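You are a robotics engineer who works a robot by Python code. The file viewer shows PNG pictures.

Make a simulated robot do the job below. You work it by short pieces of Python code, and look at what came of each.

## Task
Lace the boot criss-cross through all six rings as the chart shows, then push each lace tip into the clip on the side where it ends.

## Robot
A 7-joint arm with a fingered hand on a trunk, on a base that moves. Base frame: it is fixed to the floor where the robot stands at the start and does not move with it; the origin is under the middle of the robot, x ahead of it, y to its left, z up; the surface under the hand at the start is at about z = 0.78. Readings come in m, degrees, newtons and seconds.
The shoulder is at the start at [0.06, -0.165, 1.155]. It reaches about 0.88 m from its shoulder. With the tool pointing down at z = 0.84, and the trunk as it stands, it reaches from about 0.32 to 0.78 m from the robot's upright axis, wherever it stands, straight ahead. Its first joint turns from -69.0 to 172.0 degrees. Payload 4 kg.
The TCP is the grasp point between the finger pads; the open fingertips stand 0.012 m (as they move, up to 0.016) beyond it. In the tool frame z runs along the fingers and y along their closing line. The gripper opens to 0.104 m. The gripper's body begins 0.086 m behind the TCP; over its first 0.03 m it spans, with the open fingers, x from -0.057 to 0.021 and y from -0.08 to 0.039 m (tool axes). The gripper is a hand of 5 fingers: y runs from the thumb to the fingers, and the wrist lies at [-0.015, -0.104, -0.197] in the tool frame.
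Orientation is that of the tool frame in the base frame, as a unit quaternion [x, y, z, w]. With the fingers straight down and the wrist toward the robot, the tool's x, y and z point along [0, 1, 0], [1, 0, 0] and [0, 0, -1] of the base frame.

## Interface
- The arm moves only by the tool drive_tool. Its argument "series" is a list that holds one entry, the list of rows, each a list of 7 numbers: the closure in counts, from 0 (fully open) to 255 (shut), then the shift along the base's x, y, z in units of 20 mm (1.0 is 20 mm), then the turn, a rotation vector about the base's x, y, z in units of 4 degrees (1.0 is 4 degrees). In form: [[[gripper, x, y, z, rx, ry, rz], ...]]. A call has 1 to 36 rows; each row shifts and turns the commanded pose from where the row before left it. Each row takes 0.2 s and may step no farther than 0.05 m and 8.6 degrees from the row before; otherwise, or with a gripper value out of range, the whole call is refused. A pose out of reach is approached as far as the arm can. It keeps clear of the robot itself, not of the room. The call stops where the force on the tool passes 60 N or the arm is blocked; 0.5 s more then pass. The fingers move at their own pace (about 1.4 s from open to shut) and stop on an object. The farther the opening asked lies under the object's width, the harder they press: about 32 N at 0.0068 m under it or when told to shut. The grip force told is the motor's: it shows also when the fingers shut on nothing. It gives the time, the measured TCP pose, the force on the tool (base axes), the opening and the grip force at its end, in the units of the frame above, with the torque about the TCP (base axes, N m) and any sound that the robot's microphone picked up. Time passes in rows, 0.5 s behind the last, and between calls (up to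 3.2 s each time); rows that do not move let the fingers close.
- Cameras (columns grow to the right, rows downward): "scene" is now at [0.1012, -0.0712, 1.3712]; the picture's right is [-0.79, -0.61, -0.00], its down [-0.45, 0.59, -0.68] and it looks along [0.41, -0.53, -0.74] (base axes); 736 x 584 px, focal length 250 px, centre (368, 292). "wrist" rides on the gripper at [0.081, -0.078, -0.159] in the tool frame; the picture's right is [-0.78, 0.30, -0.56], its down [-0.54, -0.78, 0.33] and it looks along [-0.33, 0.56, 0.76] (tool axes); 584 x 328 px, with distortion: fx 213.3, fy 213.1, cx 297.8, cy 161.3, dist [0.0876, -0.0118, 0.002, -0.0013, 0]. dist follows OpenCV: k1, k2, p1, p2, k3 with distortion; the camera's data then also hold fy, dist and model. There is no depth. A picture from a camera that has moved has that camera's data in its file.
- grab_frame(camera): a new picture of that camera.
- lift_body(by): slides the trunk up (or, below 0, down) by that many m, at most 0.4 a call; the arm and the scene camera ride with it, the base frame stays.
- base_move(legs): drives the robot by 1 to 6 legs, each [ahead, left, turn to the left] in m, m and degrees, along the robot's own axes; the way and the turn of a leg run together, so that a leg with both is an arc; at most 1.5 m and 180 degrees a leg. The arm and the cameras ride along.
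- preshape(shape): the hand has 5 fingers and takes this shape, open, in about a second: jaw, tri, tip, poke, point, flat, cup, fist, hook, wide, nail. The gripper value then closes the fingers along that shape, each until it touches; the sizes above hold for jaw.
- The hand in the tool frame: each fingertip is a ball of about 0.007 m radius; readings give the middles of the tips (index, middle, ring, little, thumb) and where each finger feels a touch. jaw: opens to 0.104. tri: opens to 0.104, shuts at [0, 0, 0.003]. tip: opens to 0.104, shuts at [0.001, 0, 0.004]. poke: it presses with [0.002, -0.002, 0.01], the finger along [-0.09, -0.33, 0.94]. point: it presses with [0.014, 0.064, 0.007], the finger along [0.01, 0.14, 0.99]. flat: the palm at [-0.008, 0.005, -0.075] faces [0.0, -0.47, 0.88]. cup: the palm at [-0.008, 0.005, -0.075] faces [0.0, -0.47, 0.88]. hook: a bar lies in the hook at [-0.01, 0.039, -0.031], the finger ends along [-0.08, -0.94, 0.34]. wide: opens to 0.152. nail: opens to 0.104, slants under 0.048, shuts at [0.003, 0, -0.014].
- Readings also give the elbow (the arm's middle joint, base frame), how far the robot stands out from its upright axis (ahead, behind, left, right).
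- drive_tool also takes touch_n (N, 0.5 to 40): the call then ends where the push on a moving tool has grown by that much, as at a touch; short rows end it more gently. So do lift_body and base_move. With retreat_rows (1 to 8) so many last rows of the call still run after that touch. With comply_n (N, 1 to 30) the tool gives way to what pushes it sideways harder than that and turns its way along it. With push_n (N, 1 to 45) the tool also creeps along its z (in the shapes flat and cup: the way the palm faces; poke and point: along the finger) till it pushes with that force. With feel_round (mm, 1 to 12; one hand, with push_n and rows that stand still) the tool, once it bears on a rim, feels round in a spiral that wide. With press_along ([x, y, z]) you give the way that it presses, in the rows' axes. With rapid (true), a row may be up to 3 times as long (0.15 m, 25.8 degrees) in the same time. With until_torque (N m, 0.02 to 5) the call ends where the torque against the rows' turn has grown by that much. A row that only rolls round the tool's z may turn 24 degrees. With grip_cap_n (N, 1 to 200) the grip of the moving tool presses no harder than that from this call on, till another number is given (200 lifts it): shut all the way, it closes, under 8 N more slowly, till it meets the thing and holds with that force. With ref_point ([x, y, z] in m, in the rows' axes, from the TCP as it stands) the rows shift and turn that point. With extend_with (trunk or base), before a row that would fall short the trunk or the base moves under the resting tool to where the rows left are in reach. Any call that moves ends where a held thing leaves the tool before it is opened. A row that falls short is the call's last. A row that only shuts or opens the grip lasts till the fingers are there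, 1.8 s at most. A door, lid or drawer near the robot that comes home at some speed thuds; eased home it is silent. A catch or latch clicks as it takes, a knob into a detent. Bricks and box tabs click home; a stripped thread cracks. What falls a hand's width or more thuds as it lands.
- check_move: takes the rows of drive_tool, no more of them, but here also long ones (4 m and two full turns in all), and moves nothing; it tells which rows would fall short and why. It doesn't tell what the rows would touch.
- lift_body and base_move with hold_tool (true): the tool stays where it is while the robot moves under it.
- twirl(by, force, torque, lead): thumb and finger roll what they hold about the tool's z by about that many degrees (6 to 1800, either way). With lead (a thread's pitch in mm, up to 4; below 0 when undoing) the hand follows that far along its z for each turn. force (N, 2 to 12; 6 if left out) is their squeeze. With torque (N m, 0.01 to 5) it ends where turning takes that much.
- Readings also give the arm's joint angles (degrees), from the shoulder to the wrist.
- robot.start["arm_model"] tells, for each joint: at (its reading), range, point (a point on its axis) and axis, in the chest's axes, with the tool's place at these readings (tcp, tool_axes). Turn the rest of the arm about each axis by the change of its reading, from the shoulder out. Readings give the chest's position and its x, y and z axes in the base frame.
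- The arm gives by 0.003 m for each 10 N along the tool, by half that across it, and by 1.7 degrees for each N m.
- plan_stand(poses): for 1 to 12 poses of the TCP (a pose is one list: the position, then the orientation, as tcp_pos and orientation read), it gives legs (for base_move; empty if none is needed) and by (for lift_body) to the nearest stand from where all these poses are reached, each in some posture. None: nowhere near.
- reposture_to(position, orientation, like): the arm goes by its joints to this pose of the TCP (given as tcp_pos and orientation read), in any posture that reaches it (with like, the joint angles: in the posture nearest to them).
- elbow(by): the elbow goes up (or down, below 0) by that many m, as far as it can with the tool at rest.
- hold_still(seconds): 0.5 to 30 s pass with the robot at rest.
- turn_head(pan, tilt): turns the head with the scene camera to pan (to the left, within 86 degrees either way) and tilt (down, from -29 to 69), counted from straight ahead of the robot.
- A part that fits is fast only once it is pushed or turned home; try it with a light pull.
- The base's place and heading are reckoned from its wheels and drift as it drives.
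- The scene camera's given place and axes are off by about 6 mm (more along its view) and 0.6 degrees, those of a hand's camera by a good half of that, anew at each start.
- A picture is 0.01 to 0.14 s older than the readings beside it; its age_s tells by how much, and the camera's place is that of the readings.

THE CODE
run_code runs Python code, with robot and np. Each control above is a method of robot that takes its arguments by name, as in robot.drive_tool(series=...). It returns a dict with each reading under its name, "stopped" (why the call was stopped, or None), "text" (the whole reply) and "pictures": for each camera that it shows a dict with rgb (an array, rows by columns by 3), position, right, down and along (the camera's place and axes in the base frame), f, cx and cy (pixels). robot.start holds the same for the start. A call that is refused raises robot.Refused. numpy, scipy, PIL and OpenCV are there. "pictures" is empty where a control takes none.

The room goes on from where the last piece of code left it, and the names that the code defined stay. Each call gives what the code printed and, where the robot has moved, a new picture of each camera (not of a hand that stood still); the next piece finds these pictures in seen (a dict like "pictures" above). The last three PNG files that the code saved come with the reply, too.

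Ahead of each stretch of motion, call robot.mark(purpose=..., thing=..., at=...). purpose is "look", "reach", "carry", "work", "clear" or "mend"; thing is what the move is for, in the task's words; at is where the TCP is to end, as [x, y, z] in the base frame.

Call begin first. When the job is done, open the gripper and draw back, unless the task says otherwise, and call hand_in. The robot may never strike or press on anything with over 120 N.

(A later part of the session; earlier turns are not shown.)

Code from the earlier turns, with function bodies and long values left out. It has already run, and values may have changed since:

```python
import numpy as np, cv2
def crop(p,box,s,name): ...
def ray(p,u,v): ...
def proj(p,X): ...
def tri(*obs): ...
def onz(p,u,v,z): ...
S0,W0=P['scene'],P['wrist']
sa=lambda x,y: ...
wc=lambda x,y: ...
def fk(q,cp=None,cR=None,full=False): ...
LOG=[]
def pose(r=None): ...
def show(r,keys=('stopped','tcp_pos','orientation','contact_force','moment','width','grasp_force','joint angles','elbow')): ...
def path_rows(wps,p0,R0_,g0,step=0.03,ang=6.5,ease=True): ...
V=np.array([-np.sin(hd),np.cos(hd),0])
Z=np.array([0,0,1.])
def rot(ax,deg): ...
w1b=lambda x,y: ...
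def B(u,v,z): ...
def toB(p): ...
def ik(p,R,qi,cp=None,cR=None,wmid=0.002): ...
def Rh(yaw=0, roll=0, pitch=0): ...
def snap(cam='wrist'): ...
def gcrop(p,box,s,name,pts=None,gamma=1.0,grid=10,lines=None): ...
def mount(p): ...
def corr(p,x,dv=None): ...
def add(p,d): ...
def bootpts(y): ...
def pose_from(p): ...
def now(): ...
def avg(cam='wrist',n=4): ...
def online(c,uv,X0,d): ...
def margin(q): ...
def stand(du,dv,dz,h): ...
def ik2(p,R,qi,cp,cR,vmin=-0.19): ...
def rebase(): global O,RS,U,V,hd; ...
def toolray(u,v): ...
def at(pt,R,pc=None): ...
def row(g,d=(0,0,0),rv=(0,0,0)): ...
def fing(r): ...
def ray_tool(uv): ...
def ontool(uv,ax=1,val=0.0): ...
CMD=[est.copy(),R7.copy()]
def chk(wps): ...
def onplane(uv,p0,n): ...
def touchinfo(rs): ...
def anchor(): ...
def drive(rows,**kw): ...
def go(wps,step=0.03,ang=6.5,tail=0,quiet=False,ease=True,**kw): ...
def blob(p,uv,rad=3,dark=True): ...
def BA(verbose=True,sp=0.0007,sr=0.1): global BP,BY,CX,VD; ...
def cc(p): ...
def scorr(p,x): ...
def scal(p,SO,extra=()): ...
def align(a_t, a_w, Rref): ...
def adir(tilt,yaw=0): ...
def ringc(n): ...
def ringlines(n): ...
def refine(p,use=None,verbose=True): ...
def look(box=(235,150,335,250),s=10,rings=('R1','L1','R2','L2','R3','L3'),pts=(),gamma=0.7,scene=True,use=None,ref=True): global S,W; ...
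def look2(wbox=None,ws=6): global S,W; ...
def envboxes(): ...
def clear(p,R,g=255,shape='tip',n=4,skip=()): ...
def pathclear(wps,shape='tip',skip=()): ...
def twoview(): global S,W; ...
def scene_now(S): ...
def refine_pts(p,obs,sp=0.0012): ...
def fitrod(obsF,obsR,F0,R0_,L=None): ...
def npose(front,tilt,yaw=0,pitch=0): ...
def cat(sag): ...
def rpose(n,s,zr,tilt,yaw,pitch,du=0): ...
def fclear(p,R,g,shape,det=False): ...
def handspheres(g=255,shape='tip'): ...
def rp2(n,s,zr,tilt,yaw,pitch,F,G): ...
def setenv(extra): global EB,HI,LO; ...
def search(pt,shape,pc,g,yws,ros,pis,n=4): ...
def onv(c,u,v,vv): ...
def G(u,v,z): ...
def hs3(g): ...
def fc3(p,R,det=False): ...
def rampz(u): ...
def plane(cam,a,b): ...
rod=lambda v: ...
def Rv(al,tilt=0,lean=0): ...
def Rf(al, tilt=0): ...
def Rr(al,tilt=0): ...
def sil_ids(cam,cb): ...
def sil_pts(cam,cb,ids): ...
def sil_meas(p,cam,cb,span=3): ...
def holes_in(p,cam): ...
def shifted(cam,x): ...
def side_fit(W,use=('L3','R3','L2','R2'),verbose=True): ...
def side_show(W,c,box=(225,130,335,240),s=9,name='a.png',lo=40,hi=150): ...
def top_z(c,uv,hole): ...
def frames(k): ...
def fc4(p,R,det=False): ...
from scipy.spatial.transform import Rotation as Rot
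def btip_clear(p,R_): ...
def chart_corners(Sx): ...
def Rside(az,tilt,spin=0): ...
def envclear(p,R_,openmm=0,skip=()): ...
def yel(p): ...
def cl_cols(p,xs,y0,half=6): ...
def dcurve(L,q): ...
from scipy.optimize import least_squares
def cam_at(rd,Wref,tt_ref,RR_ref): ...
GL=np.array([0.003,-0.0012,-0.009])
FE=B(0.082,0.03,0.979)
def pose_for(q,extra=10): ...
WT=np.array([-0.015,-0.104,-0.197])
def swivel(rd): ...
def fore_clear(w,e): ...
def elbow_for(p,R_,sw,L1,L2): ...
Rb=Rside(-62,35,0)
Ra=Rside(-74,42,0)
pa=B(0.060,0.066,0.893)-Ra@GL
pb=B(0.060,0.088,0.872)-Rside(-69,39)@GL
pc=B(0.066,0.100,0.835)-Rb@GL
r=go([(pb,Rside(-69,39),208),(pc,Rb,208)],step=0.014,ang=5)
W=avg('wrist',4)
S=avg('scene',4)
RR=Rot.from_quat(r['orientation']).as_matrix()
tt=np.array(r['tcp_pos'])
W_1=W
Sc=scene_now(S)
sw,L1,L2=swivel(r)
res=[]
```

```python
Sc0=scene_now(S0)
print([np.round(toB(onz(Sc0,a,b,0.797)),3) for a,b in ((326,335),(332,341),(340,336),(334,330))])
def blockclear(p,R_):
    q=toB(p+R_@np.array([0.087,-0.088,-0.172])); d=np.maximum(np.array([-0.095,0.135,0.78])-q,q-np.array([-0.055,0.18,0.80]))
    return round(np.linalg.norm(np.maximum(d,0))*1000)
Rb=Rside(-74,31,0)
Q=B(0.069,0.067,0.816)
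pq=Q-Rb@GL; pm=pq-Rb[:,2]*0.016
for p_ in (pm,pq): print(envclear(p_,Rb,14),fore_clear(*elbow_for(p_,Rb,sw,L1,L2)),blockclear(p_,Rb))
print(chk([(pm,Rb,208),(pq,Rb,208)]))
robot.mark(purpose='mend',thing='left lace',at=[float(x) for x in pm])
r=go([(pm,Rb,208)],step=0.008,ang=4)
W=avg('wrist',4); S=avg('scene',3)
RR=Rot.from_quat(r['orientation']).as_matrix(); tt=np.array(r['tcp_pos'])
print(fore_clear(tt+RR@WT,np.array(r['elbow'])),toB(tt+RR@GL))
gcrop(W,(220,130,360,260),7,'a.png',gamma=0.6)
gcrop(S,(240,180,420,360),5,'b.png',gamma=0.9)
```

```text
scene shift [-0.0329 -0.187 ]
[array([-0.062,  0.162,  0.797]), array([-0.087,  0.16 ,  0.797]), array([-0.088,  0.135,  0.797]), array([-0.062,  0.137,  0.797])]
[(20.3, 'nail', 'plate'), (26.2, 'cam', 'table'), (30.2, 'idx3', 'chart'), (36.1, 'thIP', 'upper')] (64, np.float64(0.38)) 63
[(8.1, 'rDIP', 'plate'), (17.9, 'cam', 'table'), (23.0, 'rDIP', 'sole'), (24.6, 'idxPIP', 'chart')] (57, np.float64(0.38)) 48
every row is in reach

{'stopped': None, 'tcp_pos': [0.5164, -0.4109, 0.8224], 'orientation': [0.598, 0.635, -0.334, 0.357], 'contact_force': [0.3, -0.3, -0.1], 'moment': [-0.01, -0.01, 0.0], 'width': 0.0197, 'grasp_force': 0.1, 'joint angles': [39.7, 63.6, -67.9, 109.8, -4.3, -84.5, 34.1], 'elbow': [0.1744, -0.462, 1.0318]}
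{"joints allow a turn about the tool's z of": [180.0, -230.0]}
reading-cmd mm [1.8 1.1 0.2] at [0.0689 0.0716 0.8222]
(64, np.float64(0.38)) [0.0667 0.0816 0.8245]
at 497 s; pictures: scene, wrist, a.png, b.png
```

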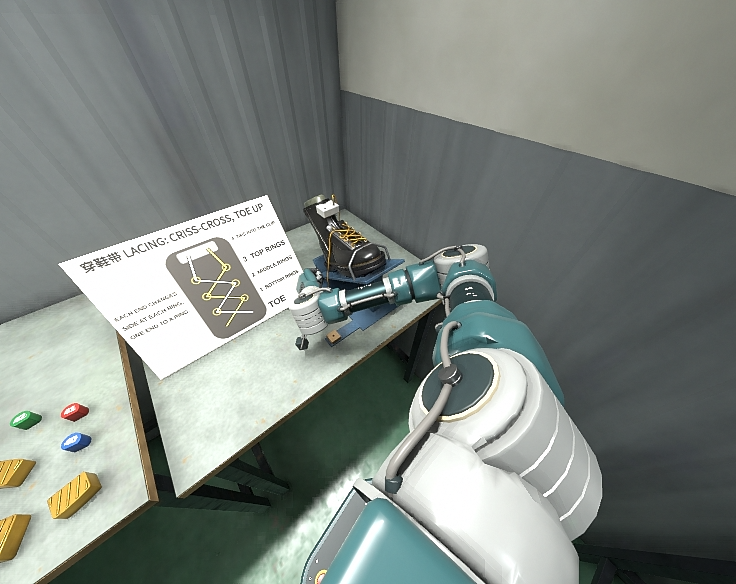

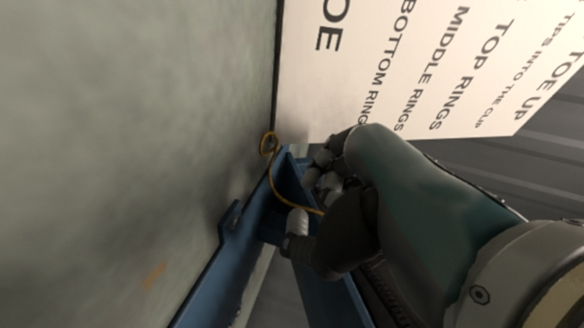

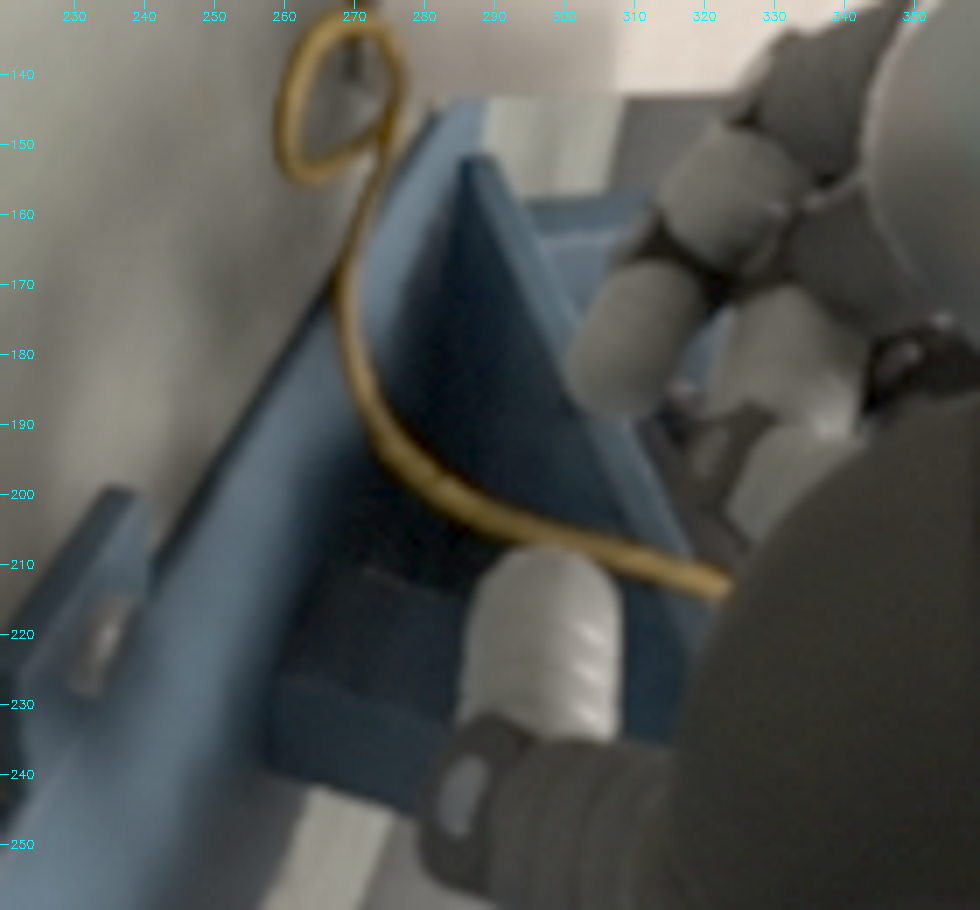

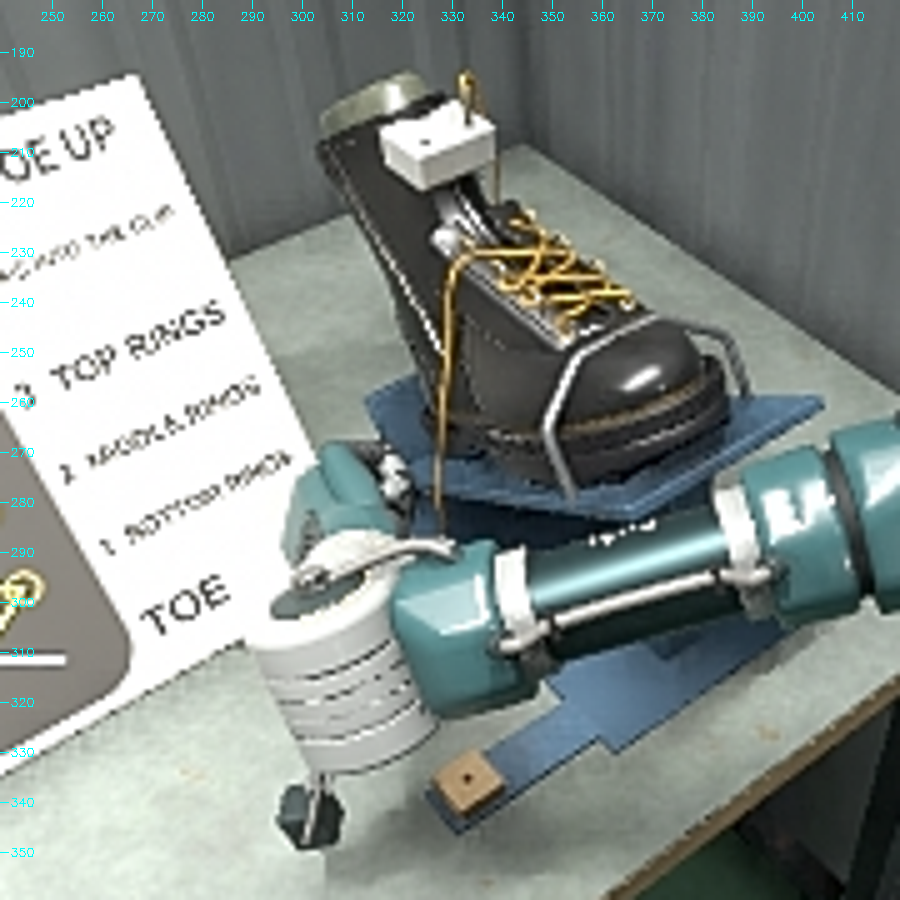

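```python
Sc=scene_now(S)
L_1=np.array([(258,192),(258.6,201),(260.5,208),(264.5,215),(270,219.5),(277,222.6),(285,224.8),(309,231.8),(314,234)])
L_2=np.array([(269,172),(270,181),(273,190),(277,195.5),(283,200),(290,203.8),(300,206.8),(312,210),(322,212.7)])
xs=[270,274,278,282,285]; L_1[4:7]=cl_cols(W_1,[270,277,285],[219.5,222.6,224.8],4)
L_2[4:]=cl_cols(W,[283,290,300,312,322],[200,203.8,205.8,210,212.7],4)
Y=yel(S); LS=[]
for y in range(262,287,2):
    xx=np.arange(325,330); w=Y[y,xx]; LS.append(((w*xx).sum()/w.sum(),y))
LS=np.array(LS); print(np.round(LS[:,0],2))
for z in (0.80,0.808,0.816,0.824,0.832,0.84):
    f=lambda x:[dcurve(L_1,proj(W_1,B(x[0],x[1],z))[0]),dcurve(L_2,proj(W,B(x[0],x[1],z))[0]),2*dcurve(LS,proj(Sc,B(x[0],x[1],z))[0])]
    s=least_squares(f,[0.07,0.066],x_scale=0.01); s2=least_squares(lambda x:f(x)[:2],[0.07,0.066],x_scale=0.01)
    print(z,np.round(s.x,4),np.round(s.fun,2),np.round(s2.x,4),np.round(RR.T@(B(*s.x,z)-tt)*1000,1))
```

```text
scene shift [-0.1484 -0.5453]
code295:8: RuntimeWarning: invalid value encountered in scalar divide
  xx=np.arange(325,330); w=Y[y,xx]; LS.append(((w*xx).sum()/w.sum(),y))
[328.04 328.04 327.95 327.9  328.      nan 327.   327.   327.   327.16    nan    nan    nan]
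Traceback (most recent call last):
  File "code295", line 12, in <module>
    s=least_squares(f,[0.07,0.066],x_scale=0.01); s2=least_squares(lambda x:f(x)[:2],[0.07,0.066],x_scale=0.01)
ValueError: Residuals are not finite in the initial point.
at 497 s; pictures: none, as the robot has not moved
```

```python
LS=np.array([(328.1,262),(327.7,270),(327.1,278),(327.1,286)])
for z in (0.80,0.808,0.816,0.824,0.832,0.84):
    f=lambda x:[dcurve(L_1,proj(W_1,B(x[0],x[1],z))[0]),dcurve(L_2,proj(W,B(x[0],x[1],z))[0]),2*dcurve(LS,proj(Sc,B(x[0],x[1],z))[0])]
    s=least_squares(f,[0.07,0.066],x_scale=0.01); s2=least_squares(lambda x:f(x)[:2],[0.07,0.066],x_scale=0.01)
    print(z,np.round(s.x,4),np.round(s.fun,2),np.round(s2.x,4),np.round(RR.T@(B(*s.x,z)-tt)*1000,1))
print([np.round(toB(onv(W,323,213,v_)),4) for v_ in (0.06,0.062,0.064)])
```

```text
0.8 [0.0756 0.0683] [ 0.12 -0.11  0.01] [0.0694 0.0775] [16.   3.5 16.8]
0.808 [0.0674 0.0722] [-0.37  0.26 -0.19] [0.071 0.068] [12.3 -3.2  7.4]
0.816 [0.0645 0.0731] [-0.41  0.28 -0.23] [0.0684 0.0685] [ 6.3 -5.8  1.9]
0.824 [0.0653 0.0715] [-0.37  0.22 -0.25] [0.0681 0.0683] [-1.4 -5.4 -0.8]
0.832 [0.0676 0.0691] [-0.2   0.12 -0.13] [0.0692 0.0673] [-9.8 -3.8 -2.4]
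0.84 [0.0705 0.0662] [-0.07  0.04 -0.05] [0.0711 0.0656] [-18.4  -1.8  -3.6]
[array([0.0762, 0.06  , 0.849 ]), array([0.0746, 0.062 , 0.8488]), array([0.0729, 0.064 , 0.8487])]
at 497 s; pictures: none, as the robot has not moved
```

```python
off=tt-CMD[0]; print(off)
Q=B(0.0678,0.066,0.8145)
pq=Q-Rb@GL-off*0.5
print(envclear(Q-Rb@GL,Rb,14))
robot.mark(purpose='mend',thing='left lace',at=[float(x) for x in pq])
r=go([(pq,Rb,208)],step=0.005,ang=4,touch_n=3)
W=avg('wrist',2); gcrop(W,(240,150,350,250),6,'b.png',gamma=0.6)
r=drive([[255,0,0,0,0,0,0]]*2,grip_cap_n=3)
print(r['tcp_pos'],r['contact_force'],r.get('touch'),r['grasp_force'],r['fingertips'])
W=avg('wrist',4)
RR=Rot.from_quat(r['orientation']).as_matrix(); tt=np.array(r['tcp_pos'])
gcrop(W,(240,150,350,250),6,'a.png',gamma=0.6)
```

```text
[0.0018 0.0011 0.0002]
[(7.0, 'rDIP', 'plate'), (16.4, 'cam', 'table'), (22.0, 'rDIP', 'sole'), (25.2, 'idxPIP', 'chart')]
{'stopped': None, 'tcp_pos': [0.5143, -0.4268, 0.8107], 'orientation': [0.597, 0.636, -0.335, 0.356], 'contact_force': [0.0, 0.0, 0.4], 'moment': [0.05, 0.0, -0.02], 'width': 0.0197, 'grasp_force': 0.1, 'joint angles': [38.4, 64.8, -68.0, 108.1, -5.1, -81.7, 35.4], 'elbow': [0.1681, -0.4659, 1.0333]}
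{"joints allow a turn about the tool's z of": [180.0, -230.0]}
reading-cmd mm [ 1.2  0.1 -1.6] at [0.0707 0.0567 0.8123]
[0.5129, -0.426, 0.8103] [-0.6, 0.6, 0.8] None 3.2 [[0.0043, 0.0037, -0.0133], [-0.0086, -0.0036, -0.05], [-0.0256, -0.007, -0.0581], [-0.0363, -0.0076, -0.0641], [0.0009, -0.0078, -0.0151]]
at 500 s; pictures: scene, wrist, b.png, a.png
```

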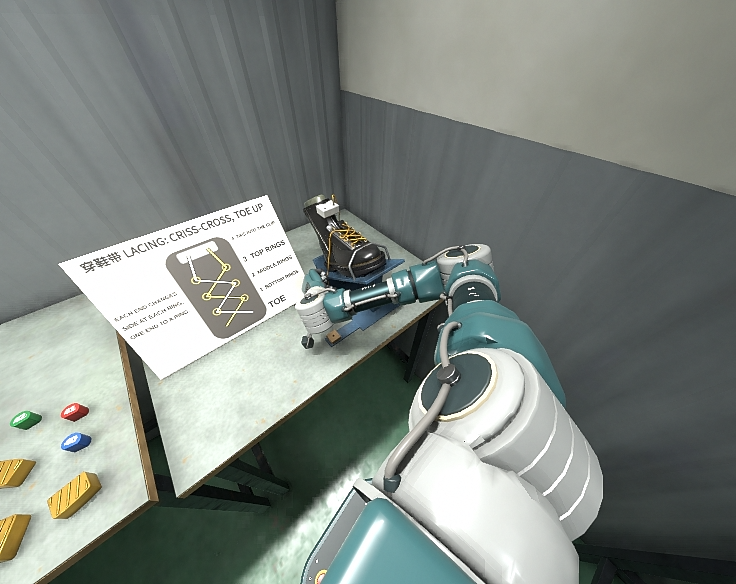

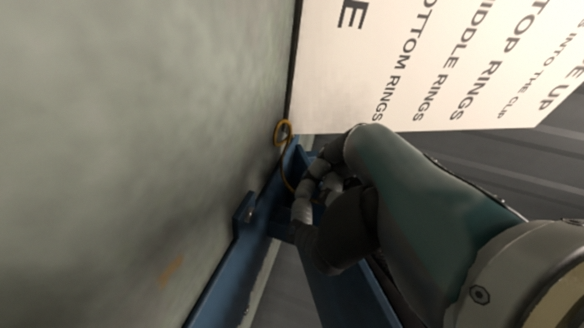

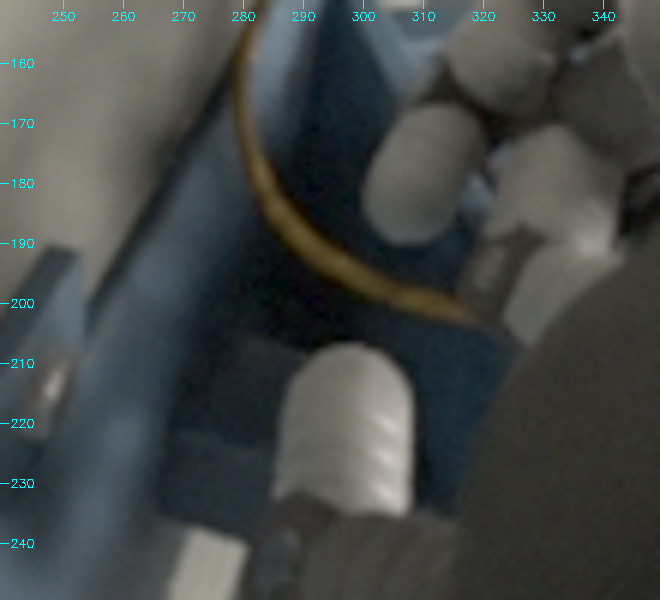

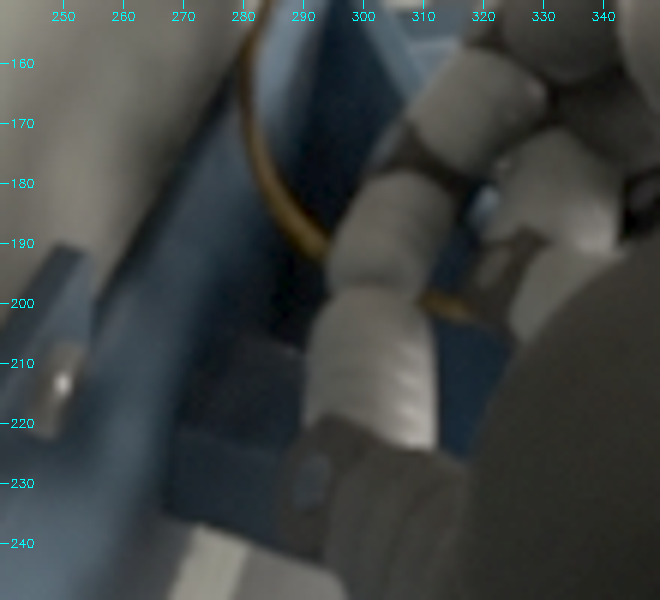

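```python
R1_=Rside(-74,36,0)
p1=B(0.060,0.098,0.836)-R1_@GL
print(np.linalg.norm(tt+RR@GL-FE),np.linalg.norm(B(0.060,0.098,0.836)-FE))
robot.mark(purpose='mend',thing='left lace',at=[float(x) for x in p1])
r=go([(B(0.065,0.082,0.822)-Rb@GL,Rb,255),(p1,R1_,255)],step=0.01,ang=4)
W=avg('wrist',4)
RR=Rot.from_quat(r['orientation']).as_matrix(); tt=np.array(r['tcp_pos'])
gcrop(W,(220,130,360,260),7,'a.png',gamma=0.6)
```

```text
0.17111789670174715 0.15986556852555836
{'stopped': None, 'tcp_pos': [0.5144, -0.3909, 0.8309], 'orientation': [0.61, 0.652, -0.309, 0.327], 'contact_force': [0.0, 0.8, -0.4], 'moment': [0.01, 0.01, 0.02], 'width': 0.0, 'grasp_force': 2.7, 'joint angles': [41.7, 64.2, -67.3, 112.9, 1.0, -85.0, 34.7], 'elbow': [0.1753, -0.4595, 1.0391]}
{"joints allow a turn about the tool's z of": [190.0, -230.0]}
reading-cmd mm [ 1.   2.3 -2.2] at [0.0636 0.0896 0.8331]
at 502 s; pictures: scene, wrist, a.png
```

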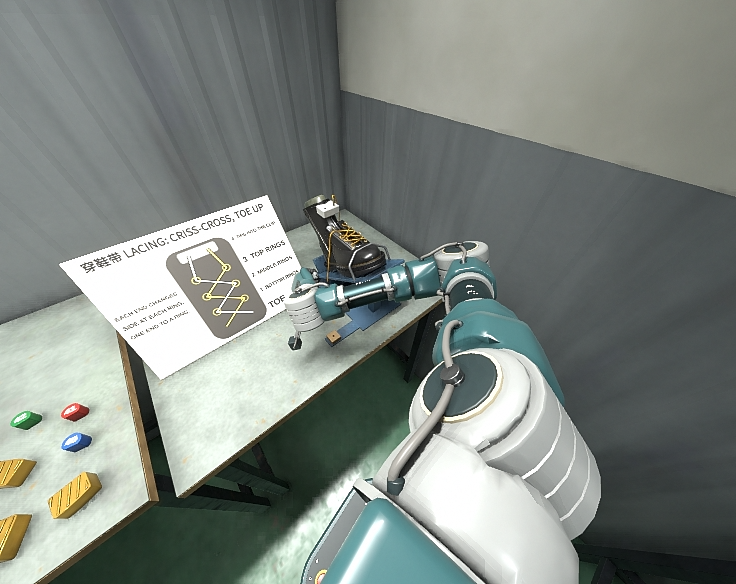

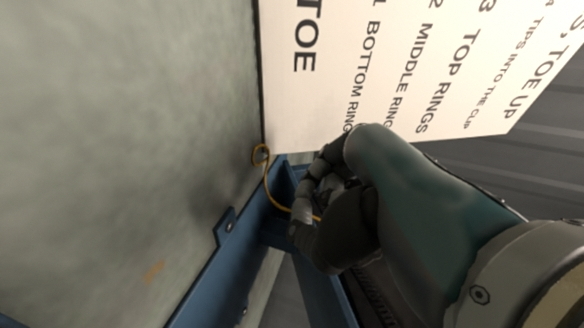

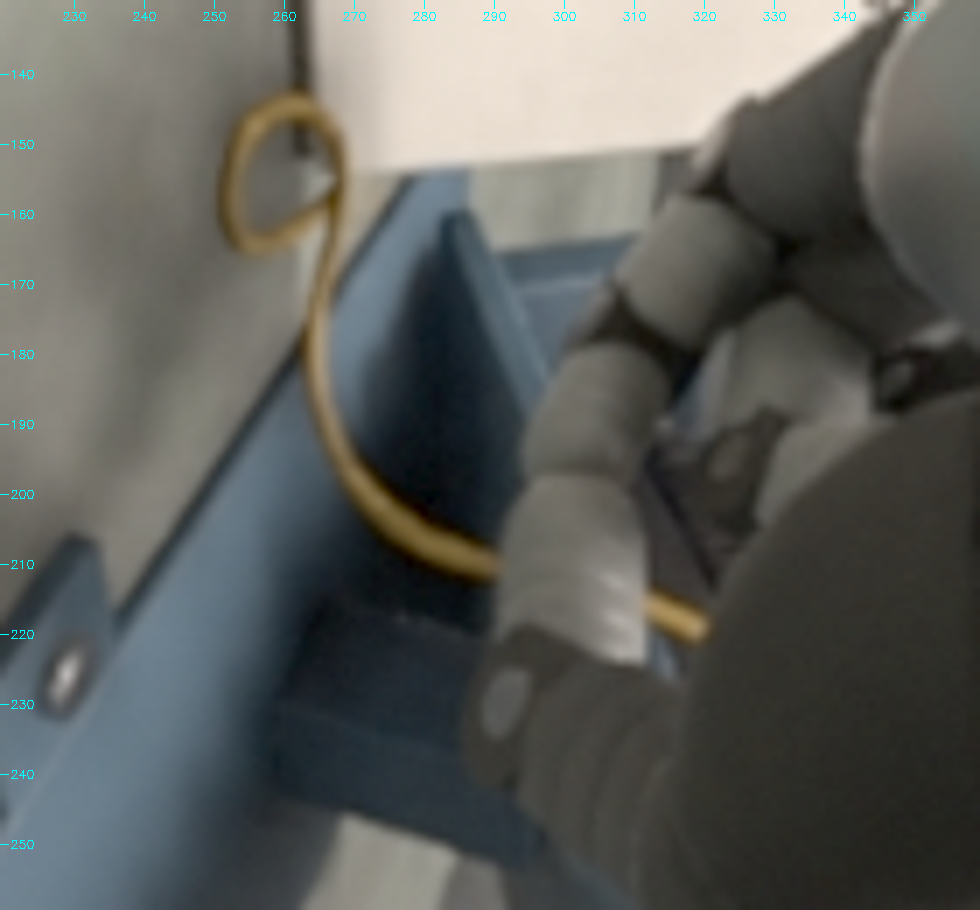

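```python
print([l['time_s'] for l in LOG[-6:]])
W_2=cam_at(LOG[-4],W,tt,RR); W_3=cam_at(LOG[-3],W,tt,RR)
L_3=np.array([(280,165),(280.5,172),(283,180.5),(287,187.5),(293,193),(300,197.3),(308,200),(315,202)])
L_4=np.array([(264.5,180),(267,192),(271,200),(277,206),(285,209.5),(289,210.5),(313,216),(319,218.6)])
L_4[3:]=cl_cols(W,[277,285,289,313,319],[206,209.5,210.5,216,218.6],4)
print(L_4)
R3_=Rot.from_quat(LOG[-3]['orientation']).as_matrix(); t3=np.array(LOG[-3]['tcp_pos'])
for z in (0.80,0.805,0.81,0.815,0.82,0.825,0.83,0.84):
    f=lambda x:[dcurve(L,proj(Wx,B(x[0],x[1],z))[0]) for L,Wx in ((L_1,W_1),(L_2,W_2),(L_3,W_3),(L_4,W))]
    s=least_squares(f,[0.07,0.066],x_scale=0.01)
    print(z,np.round(s.x,4),np.round(s.fun,2),np.round(R3_.T@(B(*s.x,z)-t3)*1000,1))
for Wx in (W_1,W_2,W_3,W): print(np.round(toB(np.array(Wx['position'])),3))
```

```text
[494.4, 496.1, 497.4, 498.7, 500.4, 501.8]
[[264.5    180.    ]
 [267.     192.    ]
 [271.     200.    ]
 [277.     204.502 ]
 [285.     208.6667]
 [289.     209.9856]
 [313.     216.4098]
 [319.     218.742 ]]
0.8 [0.0878 0.0522] [ 0.32  0.13 -0.5   0.08] [ 4.4 13.9 13.3]
0.805 [0.0841 0.0539] [ 0.68  0.   -1.04  0.38] [ 1.5 10.8  8.4]
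0.81 [0.0824 0.054 ] [ 0.95 -0.1  -1.33  0.56] [-2.5  9.2  5.3]
0.815 [0.0804 0.0549] [ 0.94 -0.05 -1.43  0.68] [-6.   7.6  1.6]
0.82 [0.0771 0.0584] [ 0.78 -0.09 -1.34  0.79] [-8.   5.4 -4.7]
0.825 [0.0765 0.0592] [ 0.69 -0.13 -1.28  0.84] [-11.8   5.   -8.1]
0.83 [0.0767 0.059 ] [ 0.67 -0.16 -1.22  0.84] [-16.2   5.2 -10.5]
0.84 [0.078 0.058] [ 0.61 -0.01 -1.19  0.7 ] [-25.4   6.1 -14.6]
[-0.08   0.213  0.857]
[-0.054  0.221  0.836]
[-0.053  0.205  0.825]
[-0.06   0.238  0.86 ]
at 502 s; pictures: none, as the robot has not moved
```

```python
gcrop(W_1,(195,140,325,260),8,'a.png',gamma=0.6)
gcrop(W,(195,140,325,260),8,'b.png',gamma=0.6)
gcrop(S0,(305,265,350,315),20,'c.png',gamma=0.8,grid=5)
```

```text
at 502 s; pictures: a.png, b.png, c.png
```

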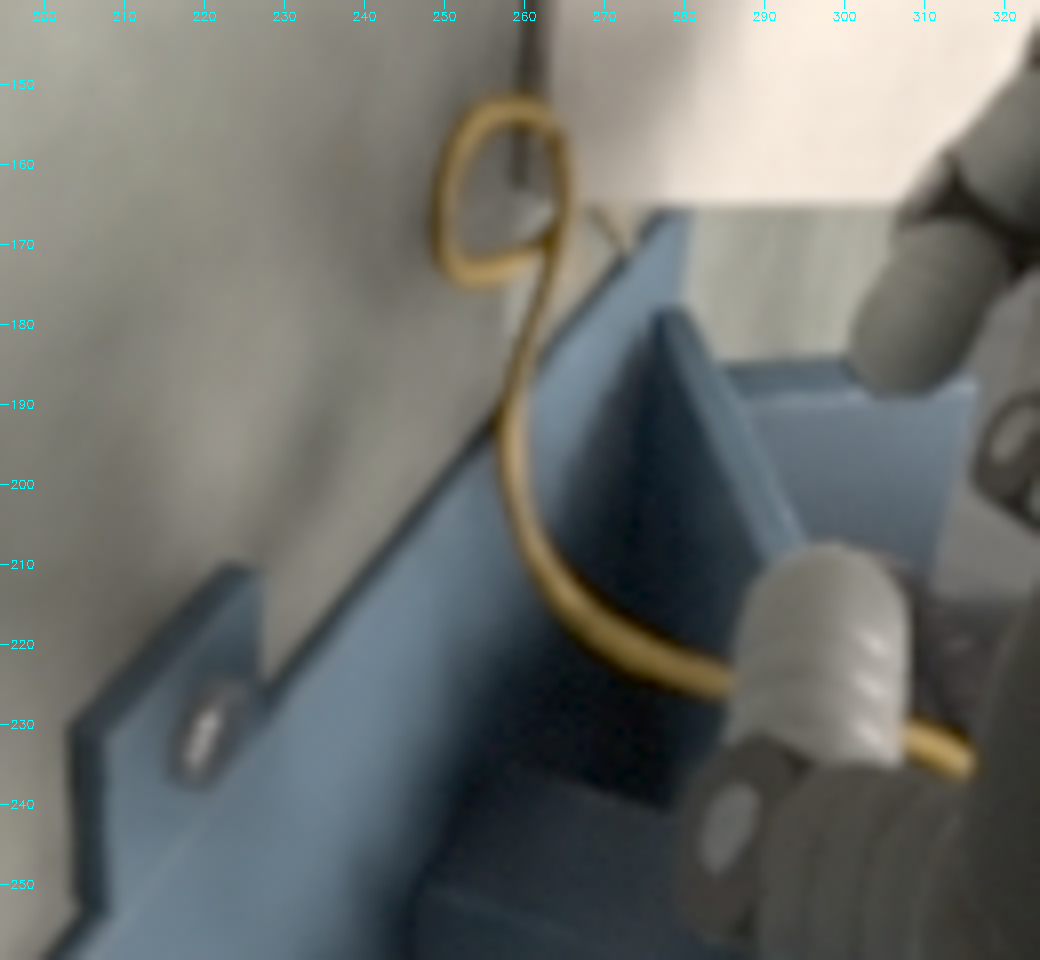

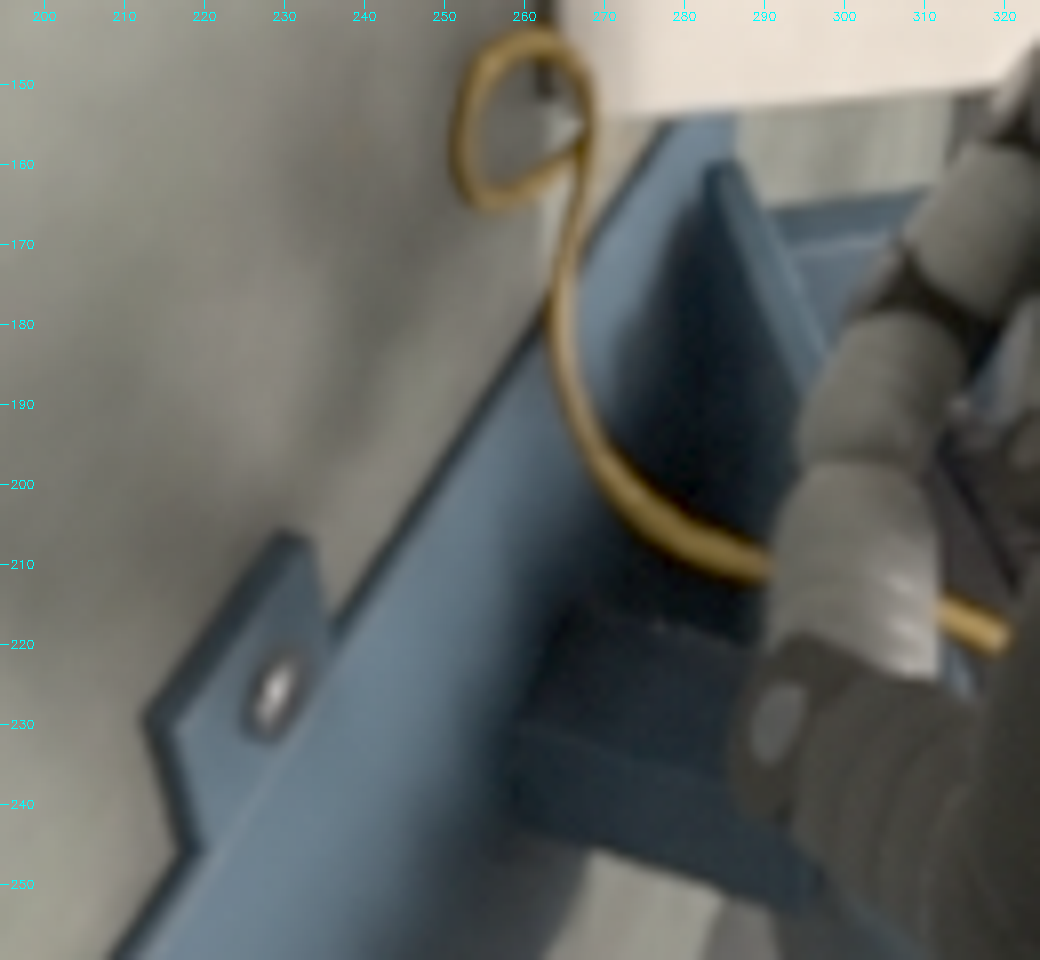

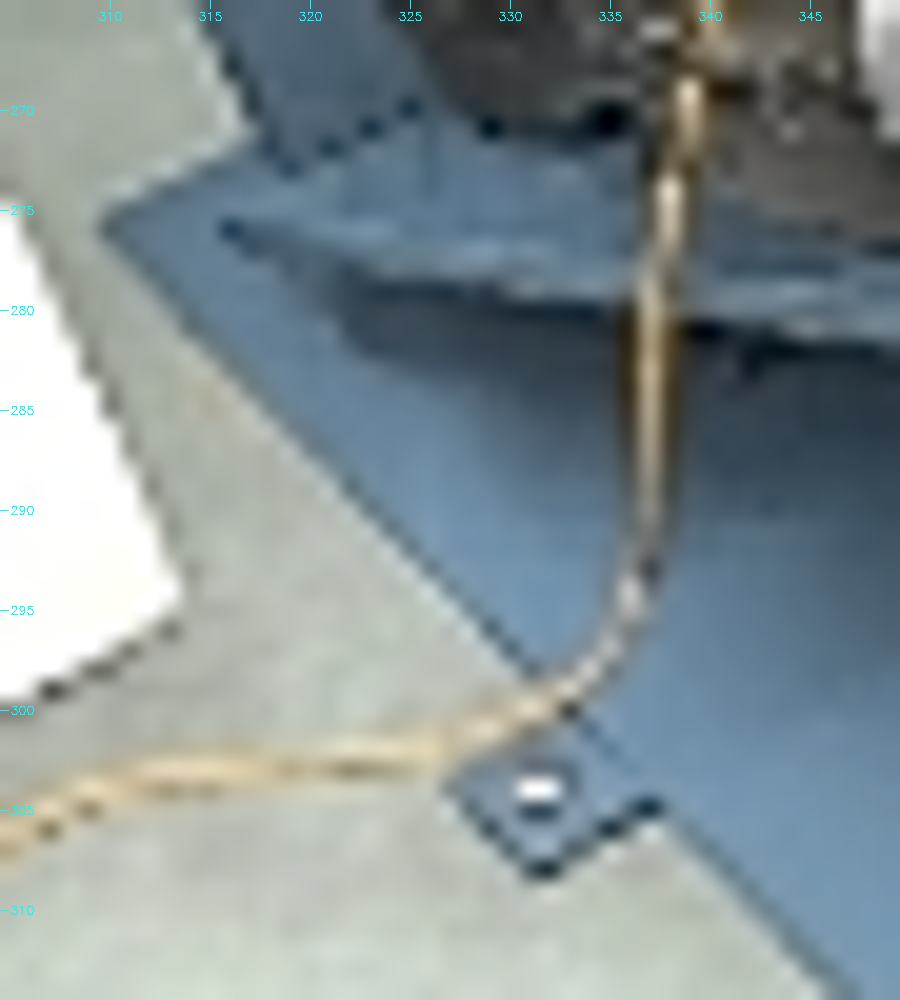

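```python
def rd_at(t): return [l for l in LOG if abs(l['time_s']-t)<0.06][0]
VT=[481.2,489.2,491.7,496.1,497.4,498.7,501.8]
CV=[cam_at(rd_at(t),W,tt,RR) for t in VT]
OB={'bolt':{0:(83.6,197.2),1:(161,206.3),2:(182.7,223.3),3:(220.3,231.2),4:(234,221.5),5:(248.3,214),6:(229,226.2)},
    'heel':{0:(215,118.3),1:(243.3,141.5),2:(261.5,166.5),3:(279,178),4:(288.3,151.7),6:(285.5,159.7)},
    'tabf':{0:(88.4,173.6),1:(164,187.5),2:(185.5,207),3:(225.5,210.5),4:(237,199.2),5:(251,190.5),6:(231.5,206.5)},
    'tabn':{0:(48,202),1:(143,209.5),2:(166.5,225.5),3:(207.5,232),6:(216.3,230.3)}}
P0={k:tri(*[(CV[i],*v) for i,v in o.items()])[0] for k,o in OB.items()}
print({k:np.round(toB(v),4) for k,v in P0.items()})
zs=np.array([0.797,0.802,0.808,0.815,0.822,0.83,0.84,0.848])
def camx(cv,x):
    M=Rot.from_rotvec(x[3:]*np.radians(0.15)).as_matrix(); o=dict(cv); o['position']=np.array(cv['position'])+x[:3]*0.0008
    for k in ('right','down','along'): o[k]=M@np.array(cv[k])
    return o
def resid(x):
    cs_=[camx(cv,x[6*i:6*i+6]) for i,cv in enumerate(CV)]; n=6*len(CV); out=list(x[:n])
    for j,(k,o) in enumerate(OB.items()):
        P=P0[k]+x[n+3*j:n+3*j+3]*0.001
        for i,v in o.items(): out+=list((proj(cs_[i],P)[0]-np.array(v))/0.6)
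    n+=12
    for j,z in enumerate(zs):
        P=B(0.075+x[n+2*j]*0.001,0.06+x[n+2*j+1]*0.001,z)
        for L,i in ((L_1,3),(L_2,4),(L_3,5),(L_4,6)): out.append(dcurve(L,proj(cs_[i],P)[0])/0.8)
    return out
s=least_squares(resid,np.zeros(42+12+16))
x=s.x; print(s.cost,np.round(x[:42].reshape(-1,6),1))
print({k:np.round(toB(P0[k]+x[42+3*j:45+3*j]*0.001),4) for j,k in enumerate(OB)})
for j,z in enumerate(zs): print(z,np.round(0.075+x[54+2*j]*0.001,4),np.round(0.06+x[55+2*j]*0.001,4))
```

```text
{'bolt': array([0.0263, 0.0831, 0.7871]), 'heel': array([0.1567, 0.0566, 0.7903]), 'tabf': array([0.0382, 0.0923, 0.7834]), 'tabn': array([0.0159, 0.0913, 0.7835])}
16.559831036640187 [[-0.1 -1.1  0.4 -0.2  1.   0.6]
 [ 0.4  0.3  0.1 -0.1 -0.5  0.2]
 [ 0.7  1.  -0.3  0.5 -0.7  0.2]
 [ 0.2 -0.2  0.1 -0.1 -0.5 -0.5]
 [-0.4 -0.  -0.3  0.3  0.3 -0. ]
 [-0.3  0.4 -0.1 -0.2  0.4  0.6]
 [-0.4 -0.4 -0.1 -0.1 -0.3 -0.8]]
{'bolt': array([0.0265, 0.0831, 0.7871]), 'heel': array([0.1573, 0.056 , 0.7903]), 'tabf': array([0.0383, 0.0923, 0.7834]), 'tabn': array([0.0155, 0.0924, 0.7843])}
0.797 0.0866 0.0565
0.802 0.0847 0.054
0.808 0.0817 0.0548
0.815 0.0808 0.0537
0.822 0.0773 0.0575
0.83 0.0777 0.0572
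0.84 0.0791 0.056
0.848 0.0797 0.0556
at 502 s; pictures: none, as the robot has not moved
```

```python
def fore_margin(w,e):
    t=np.linspace(0,1,41); seg=w+(e-w)*t[:,None]; rad=np.where(t<0.22,0.038,np.where(t<0.56,0.029,0.044))
    ob=[B(-0.098,v,0.962) for v in np.linspace(-0.058,0.058,13)]+[B(u,0.058,0.9632-0.663*(u+0.0945)) for u in np.linspace(-0.095,0.05,10)]+[B(-0.07,v,0.99) for v in (-0.03,0,0.03)]+[B(-0.03,0.055,0.97)]
    d=np.linalg.norm(seg[:,None]-np.array(ob)[None],axis=2)-rad[:,None]; return round(d.min()*1000),round(float(t[d.min(1).argmin()]),2)
l=rd_at(498.7); R3_=Rot.from_quat(l['orientation']).as_matrix(); print('last time',fore_margin(np.array(l['tcp_pos'])+R3_@WT,np.array(l['elbow'])),swivel(l))
sw=swivel(l)[0]
for az,t,sp in ((-74,31,0),(-68,30,0),(-68,28,0),(-68,31,8),(-62,30,4),(-80,29,0)):
    R_=Rside(az,t,sp); p_=B(0.0805,0.0535,0.818)-R_@GL
    print(az,t,sp,fore_margin(*elbow_for(p_,R_,sw,L1,L2)),envclear(p_+V*0.005,R_,14)[:3],blockclear(p_,R_))
```

```text
last time (27, 0.38) (np.float64(-90.1353236706993), np.float64(0.33893400537567775), np.float64(0.3201911207870596))
-74 31 0 (18, 0.35) [(0.6, 'nail', 'plate'), (14.5, 'rDIP', 'sole'), (19.1, 'idxPIP', 'chart')] 39
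-68 30 0 (19, 0.3) [(1.7, 'nail', 'plate'), (14.9, 'rDIP', 'sole'), (16.8, 'cam', 'table')] 29
-68 28 0 (22, 0.33) [(1.8, 'nail', 'plate'), (10.4, 'cam', 'table'), (16.3, 'rDIP', 'sole')] 23
-68 31 8 (24, 0.33) [(-0.7, 'nail', 'plate'), (10.3, 'cam', 'table'), (12.3, 'lDIP', 'sole')] 29
-62 30 4 (17, 0.2) [(1.1, 'rDIP', 'plate'), (11.7, 'cam', 'table'), (13.5, 'lDIP', 'sole')] 22
-80 29 0 (17, 0.43) [(0.5, 'nail', 'plate'), (13.6, 'cam', 'table'), (14.8, 'nail', 'sole')] 49
at 502 s; pictures: none, as the robot has not moved
```

```python
Rb=Rside(-72,32,0)
Q=B(0.0818,0.0525,0.8115)
pq=Q-Rb@GL-np.array([0.001,0.0005,-0.001])
pm=pq-Rb[:,2]*0.022-Z*0.004
for p_ in (pm,pq): print(envclear(p_+V*0.005,Rb,12),fore_margin(*elbow_for(p_,Rb,sw,L1,L2)),blockclear(p_,Rb))
robot.mark(purpose='mend',thing='left lace',at=[float(x) for x in pq])
r=go([(pm,Rb,214),(pq,Rb,214)],step=0.006,ang=4,touch_n=3)
W=avg('wrist',3); W_5=W; S=avg('scene',2)
RR=Rot.from_quat(r['orientation']).as_matrix(); tt=np.array(r['tcp_pos'])
print(toB(tt+RR@GL),fore_margin(tt+RR@WT,np.array(r['elbow'])))
pts=[B(0.0866,0.0565,0.797),B(0.0847,0.054,0.802),B(0.0817,0.0548,0.808),B(0.0808,0.0537,0.815),B(0.0773,0.0575,0.822),B(0.0777,0.0572,0.83)]
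print([np.round(RR.T@(p-tt)*1000,1) for p in pts])
gcrop(W,(240,150,350,250),8,'a.png',gamma=0.5,pts=[proj(W,p) for p in pts])
```

```text
[(14.7, 'nail', 'plate'), (21.7, 'idxPIP', 'chart'), (25.3, 'cam', 'table'), (29.7, 'lDIP', 'sole')] (26, 0.38) 51
[(-1.1, 'rDIP', 'plate'), (11.9, 'lDIP', 'sole'), (17.6, 'cam', 'table'), (17.9, 'lDIP', 'upper')] (16, 0.33) 33
{'stopped': None, 'tcp_pos': [0.5258, -0.4348, 0.8083], 'orientation': [0.585, 0.654, -0.322, 0.356], 'contact_force': [0.1, -0.5, 0.1], 'moment': [-0.03, 0.05, 0.0], 'width': 0.0169, 'grasp_force': 0.0, 'joint angles': [39.1, 66.3, -68.4, 105.5, -3.6, -74.9, 35.4], 'elbow': [0.1644, -0.4691, 1.0416]}
{"joints allow a turn about the tool's z of": [180.0, -220.0], 'the forearm leant on something, up to 20 N': ''}
reading-cmd mm [ 1.8  8.2 -2. ] at [0.0849 0.0434 0.8103]
[0.0808 0.0601 0.8106] (17, 0.35)
[array([11.6,  3.2,  2.8]), array([6.5, 0.6, 1.6]), array([ 2.3, -2. , -3.1]), array([-3.9, -3.3, -6.2]), array([ -7.3,  -5.4, -14. ]), array([-14.2,  -5.1, -18. ])]
at 505 s; pictures: scene, wrist, a.png
```

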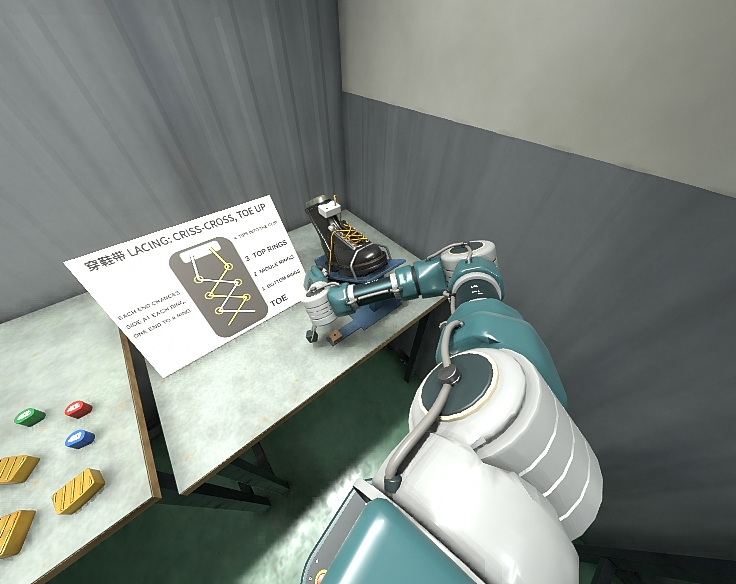

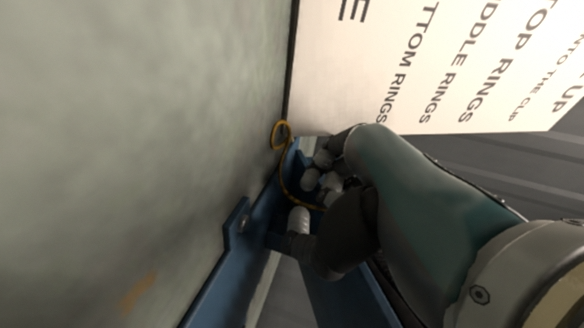

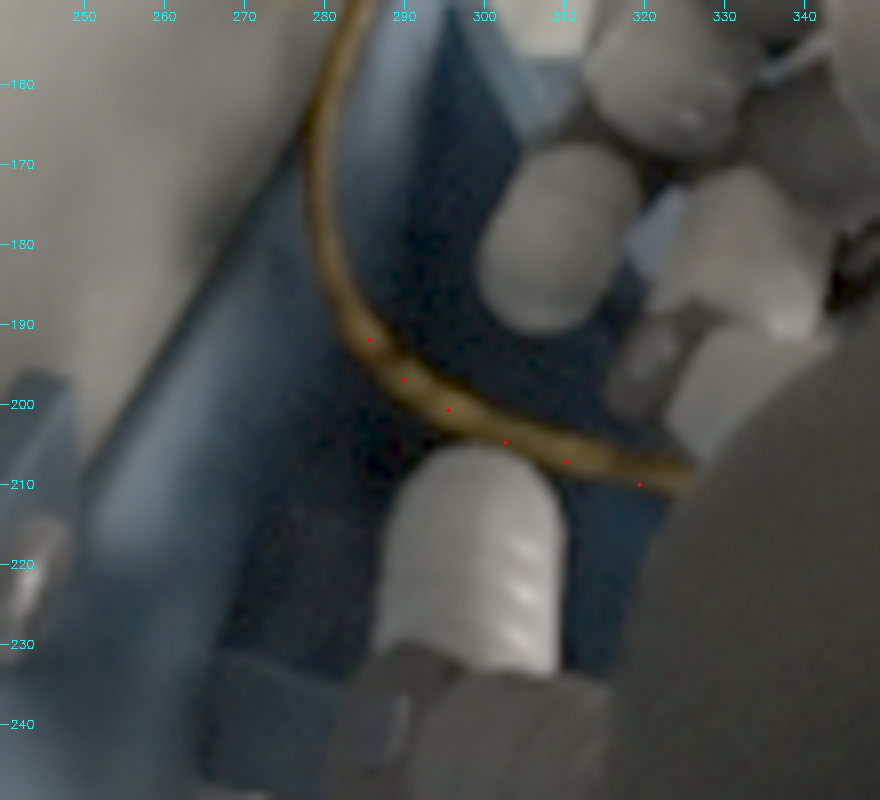

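```python
print(r['text'])
r_lean=r
pm2=CMD[0]+V*0.022+Z*0.004
robot.mark(purpose='mend',thing='left lace',at=[float(x) for x in pm2])
r=go([(pm2,Rb,214)],step=0.012,ang=4)
print(r['text'])
S=avg('scene',4)
gcrop(S,(280,220,480,370),5,'a.png',gamma=0.9)
```

```text
time_s: 504.6
tcp_pos: [0.5258, -0.4348, 0.8083]
orientation: [0.585, 0.654, -0.322, 0.356]
contact_force: [0.1, -0.5, 0.1]
moment: [-0.03, 0.05, 0.0]
width: 0.0169
grasp_force: 0.0
shape: nail
fingertips: [[0.0032, 0.0164, -0.0138], [-0.0084, -0.0039, -0.0466], [-0.0249, -0.0072, -0.0557], [-0.0369, -0.0075, -0.0631], [0.0024, -0.0155, -0.0156]]
joint angles: [39.1, 66.3, -68.4, 105.5, -3.6, -74.9, 35.4]
elbow: [0.1644, -0.4691, 1.0416]
joints allow a turn about the tool's z of: [180.0, -220.0]
the forearm leant on something, up to 20 N
trunk travel left (down, up): [-0.649, 0.261]
robot x, y, heading: [-0.0009, 0.0003, 0.1]
stands out: [0.58, 0.24, 0.24, 0.541]
chest position: [0.0013, 0.001, 1.1554]
chest axes: [[1.0, 0.0021, -0.0012], [-0.0021, 1.0, -0.0014], [0.0012, 0.0014, 1.0]]
head pan, tilt: [-52.4, 47.3]
{'stopped': None, 'tcp_pos': [0.5298, -0.4212, 0.8116], 'orientation': [0.59, 0.65, -0.323, 0.355], 'contact_force': [0.0, 0.5, 0.5], 'moment': [0.0, 0.0, 0.01], 'width': 0.0169, 'grasp_force': 0.0, 'joint angles': [40.0, 64.1, -67.9, 106.6, -3.6, -78.5, 33.9], 'elbow': [0.1722, -0.4639, 1.0323]}
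{"joints allow a turn about the tool's z of": [180.0, -220.0], 'the forearm leant on something, up to 21 N': ''}
reading-cmd mm [ 1.   0.3 -2.7] at [0.0849 0.0654 0.8143]
time_s: 505.8
tcp_pos: [0.5298, -0.4212, 0.8116]
orientation: [0.59, 0.65, -0.323, 0.355]
contact_force: [0.0, 0.5, 0.5]
moment: [0.0, 0.0, 0.01]
width: 0.0169
grasp_force: 0.0
shape: nail
fingertips: [[0.0032, 0.0164, -0.0138], [-0.0084, -0.0039, -0.0466], [-0.0252, -0.007, -0.0551], [-0.0369, -0.0075, -0.0631], [0.0024, -0.0155, -0.0156]]
joint angles: [40.0, 64.1, -67.9, 106.6, -3.6, -78.5, 33.9]
elbow: [0.1722, -0.4639, 1.0323]
joints allow a turn about the tool's z of: [180.0, -220.0]
the forearm leant on something, up to 21 N
trunk travel left (down, up): [-0.649, 0.261]
robot x, y, heading: [-0.0023, 0.0018, -0.3]
stands out: [0.585, 0.24, 0.24, 0.541]
chest position: [0.0026, -0.0036, 1.1551]
chest axes: [[1.0, 0.0002, -0.0018], [-0.0002, 1.0, 0.0035], [0.0018, -0.0035, 1.0]]
head pan, tilt: [-52.4, 47.3]
at 506 s; pictures: scene, wrist, a.png
```

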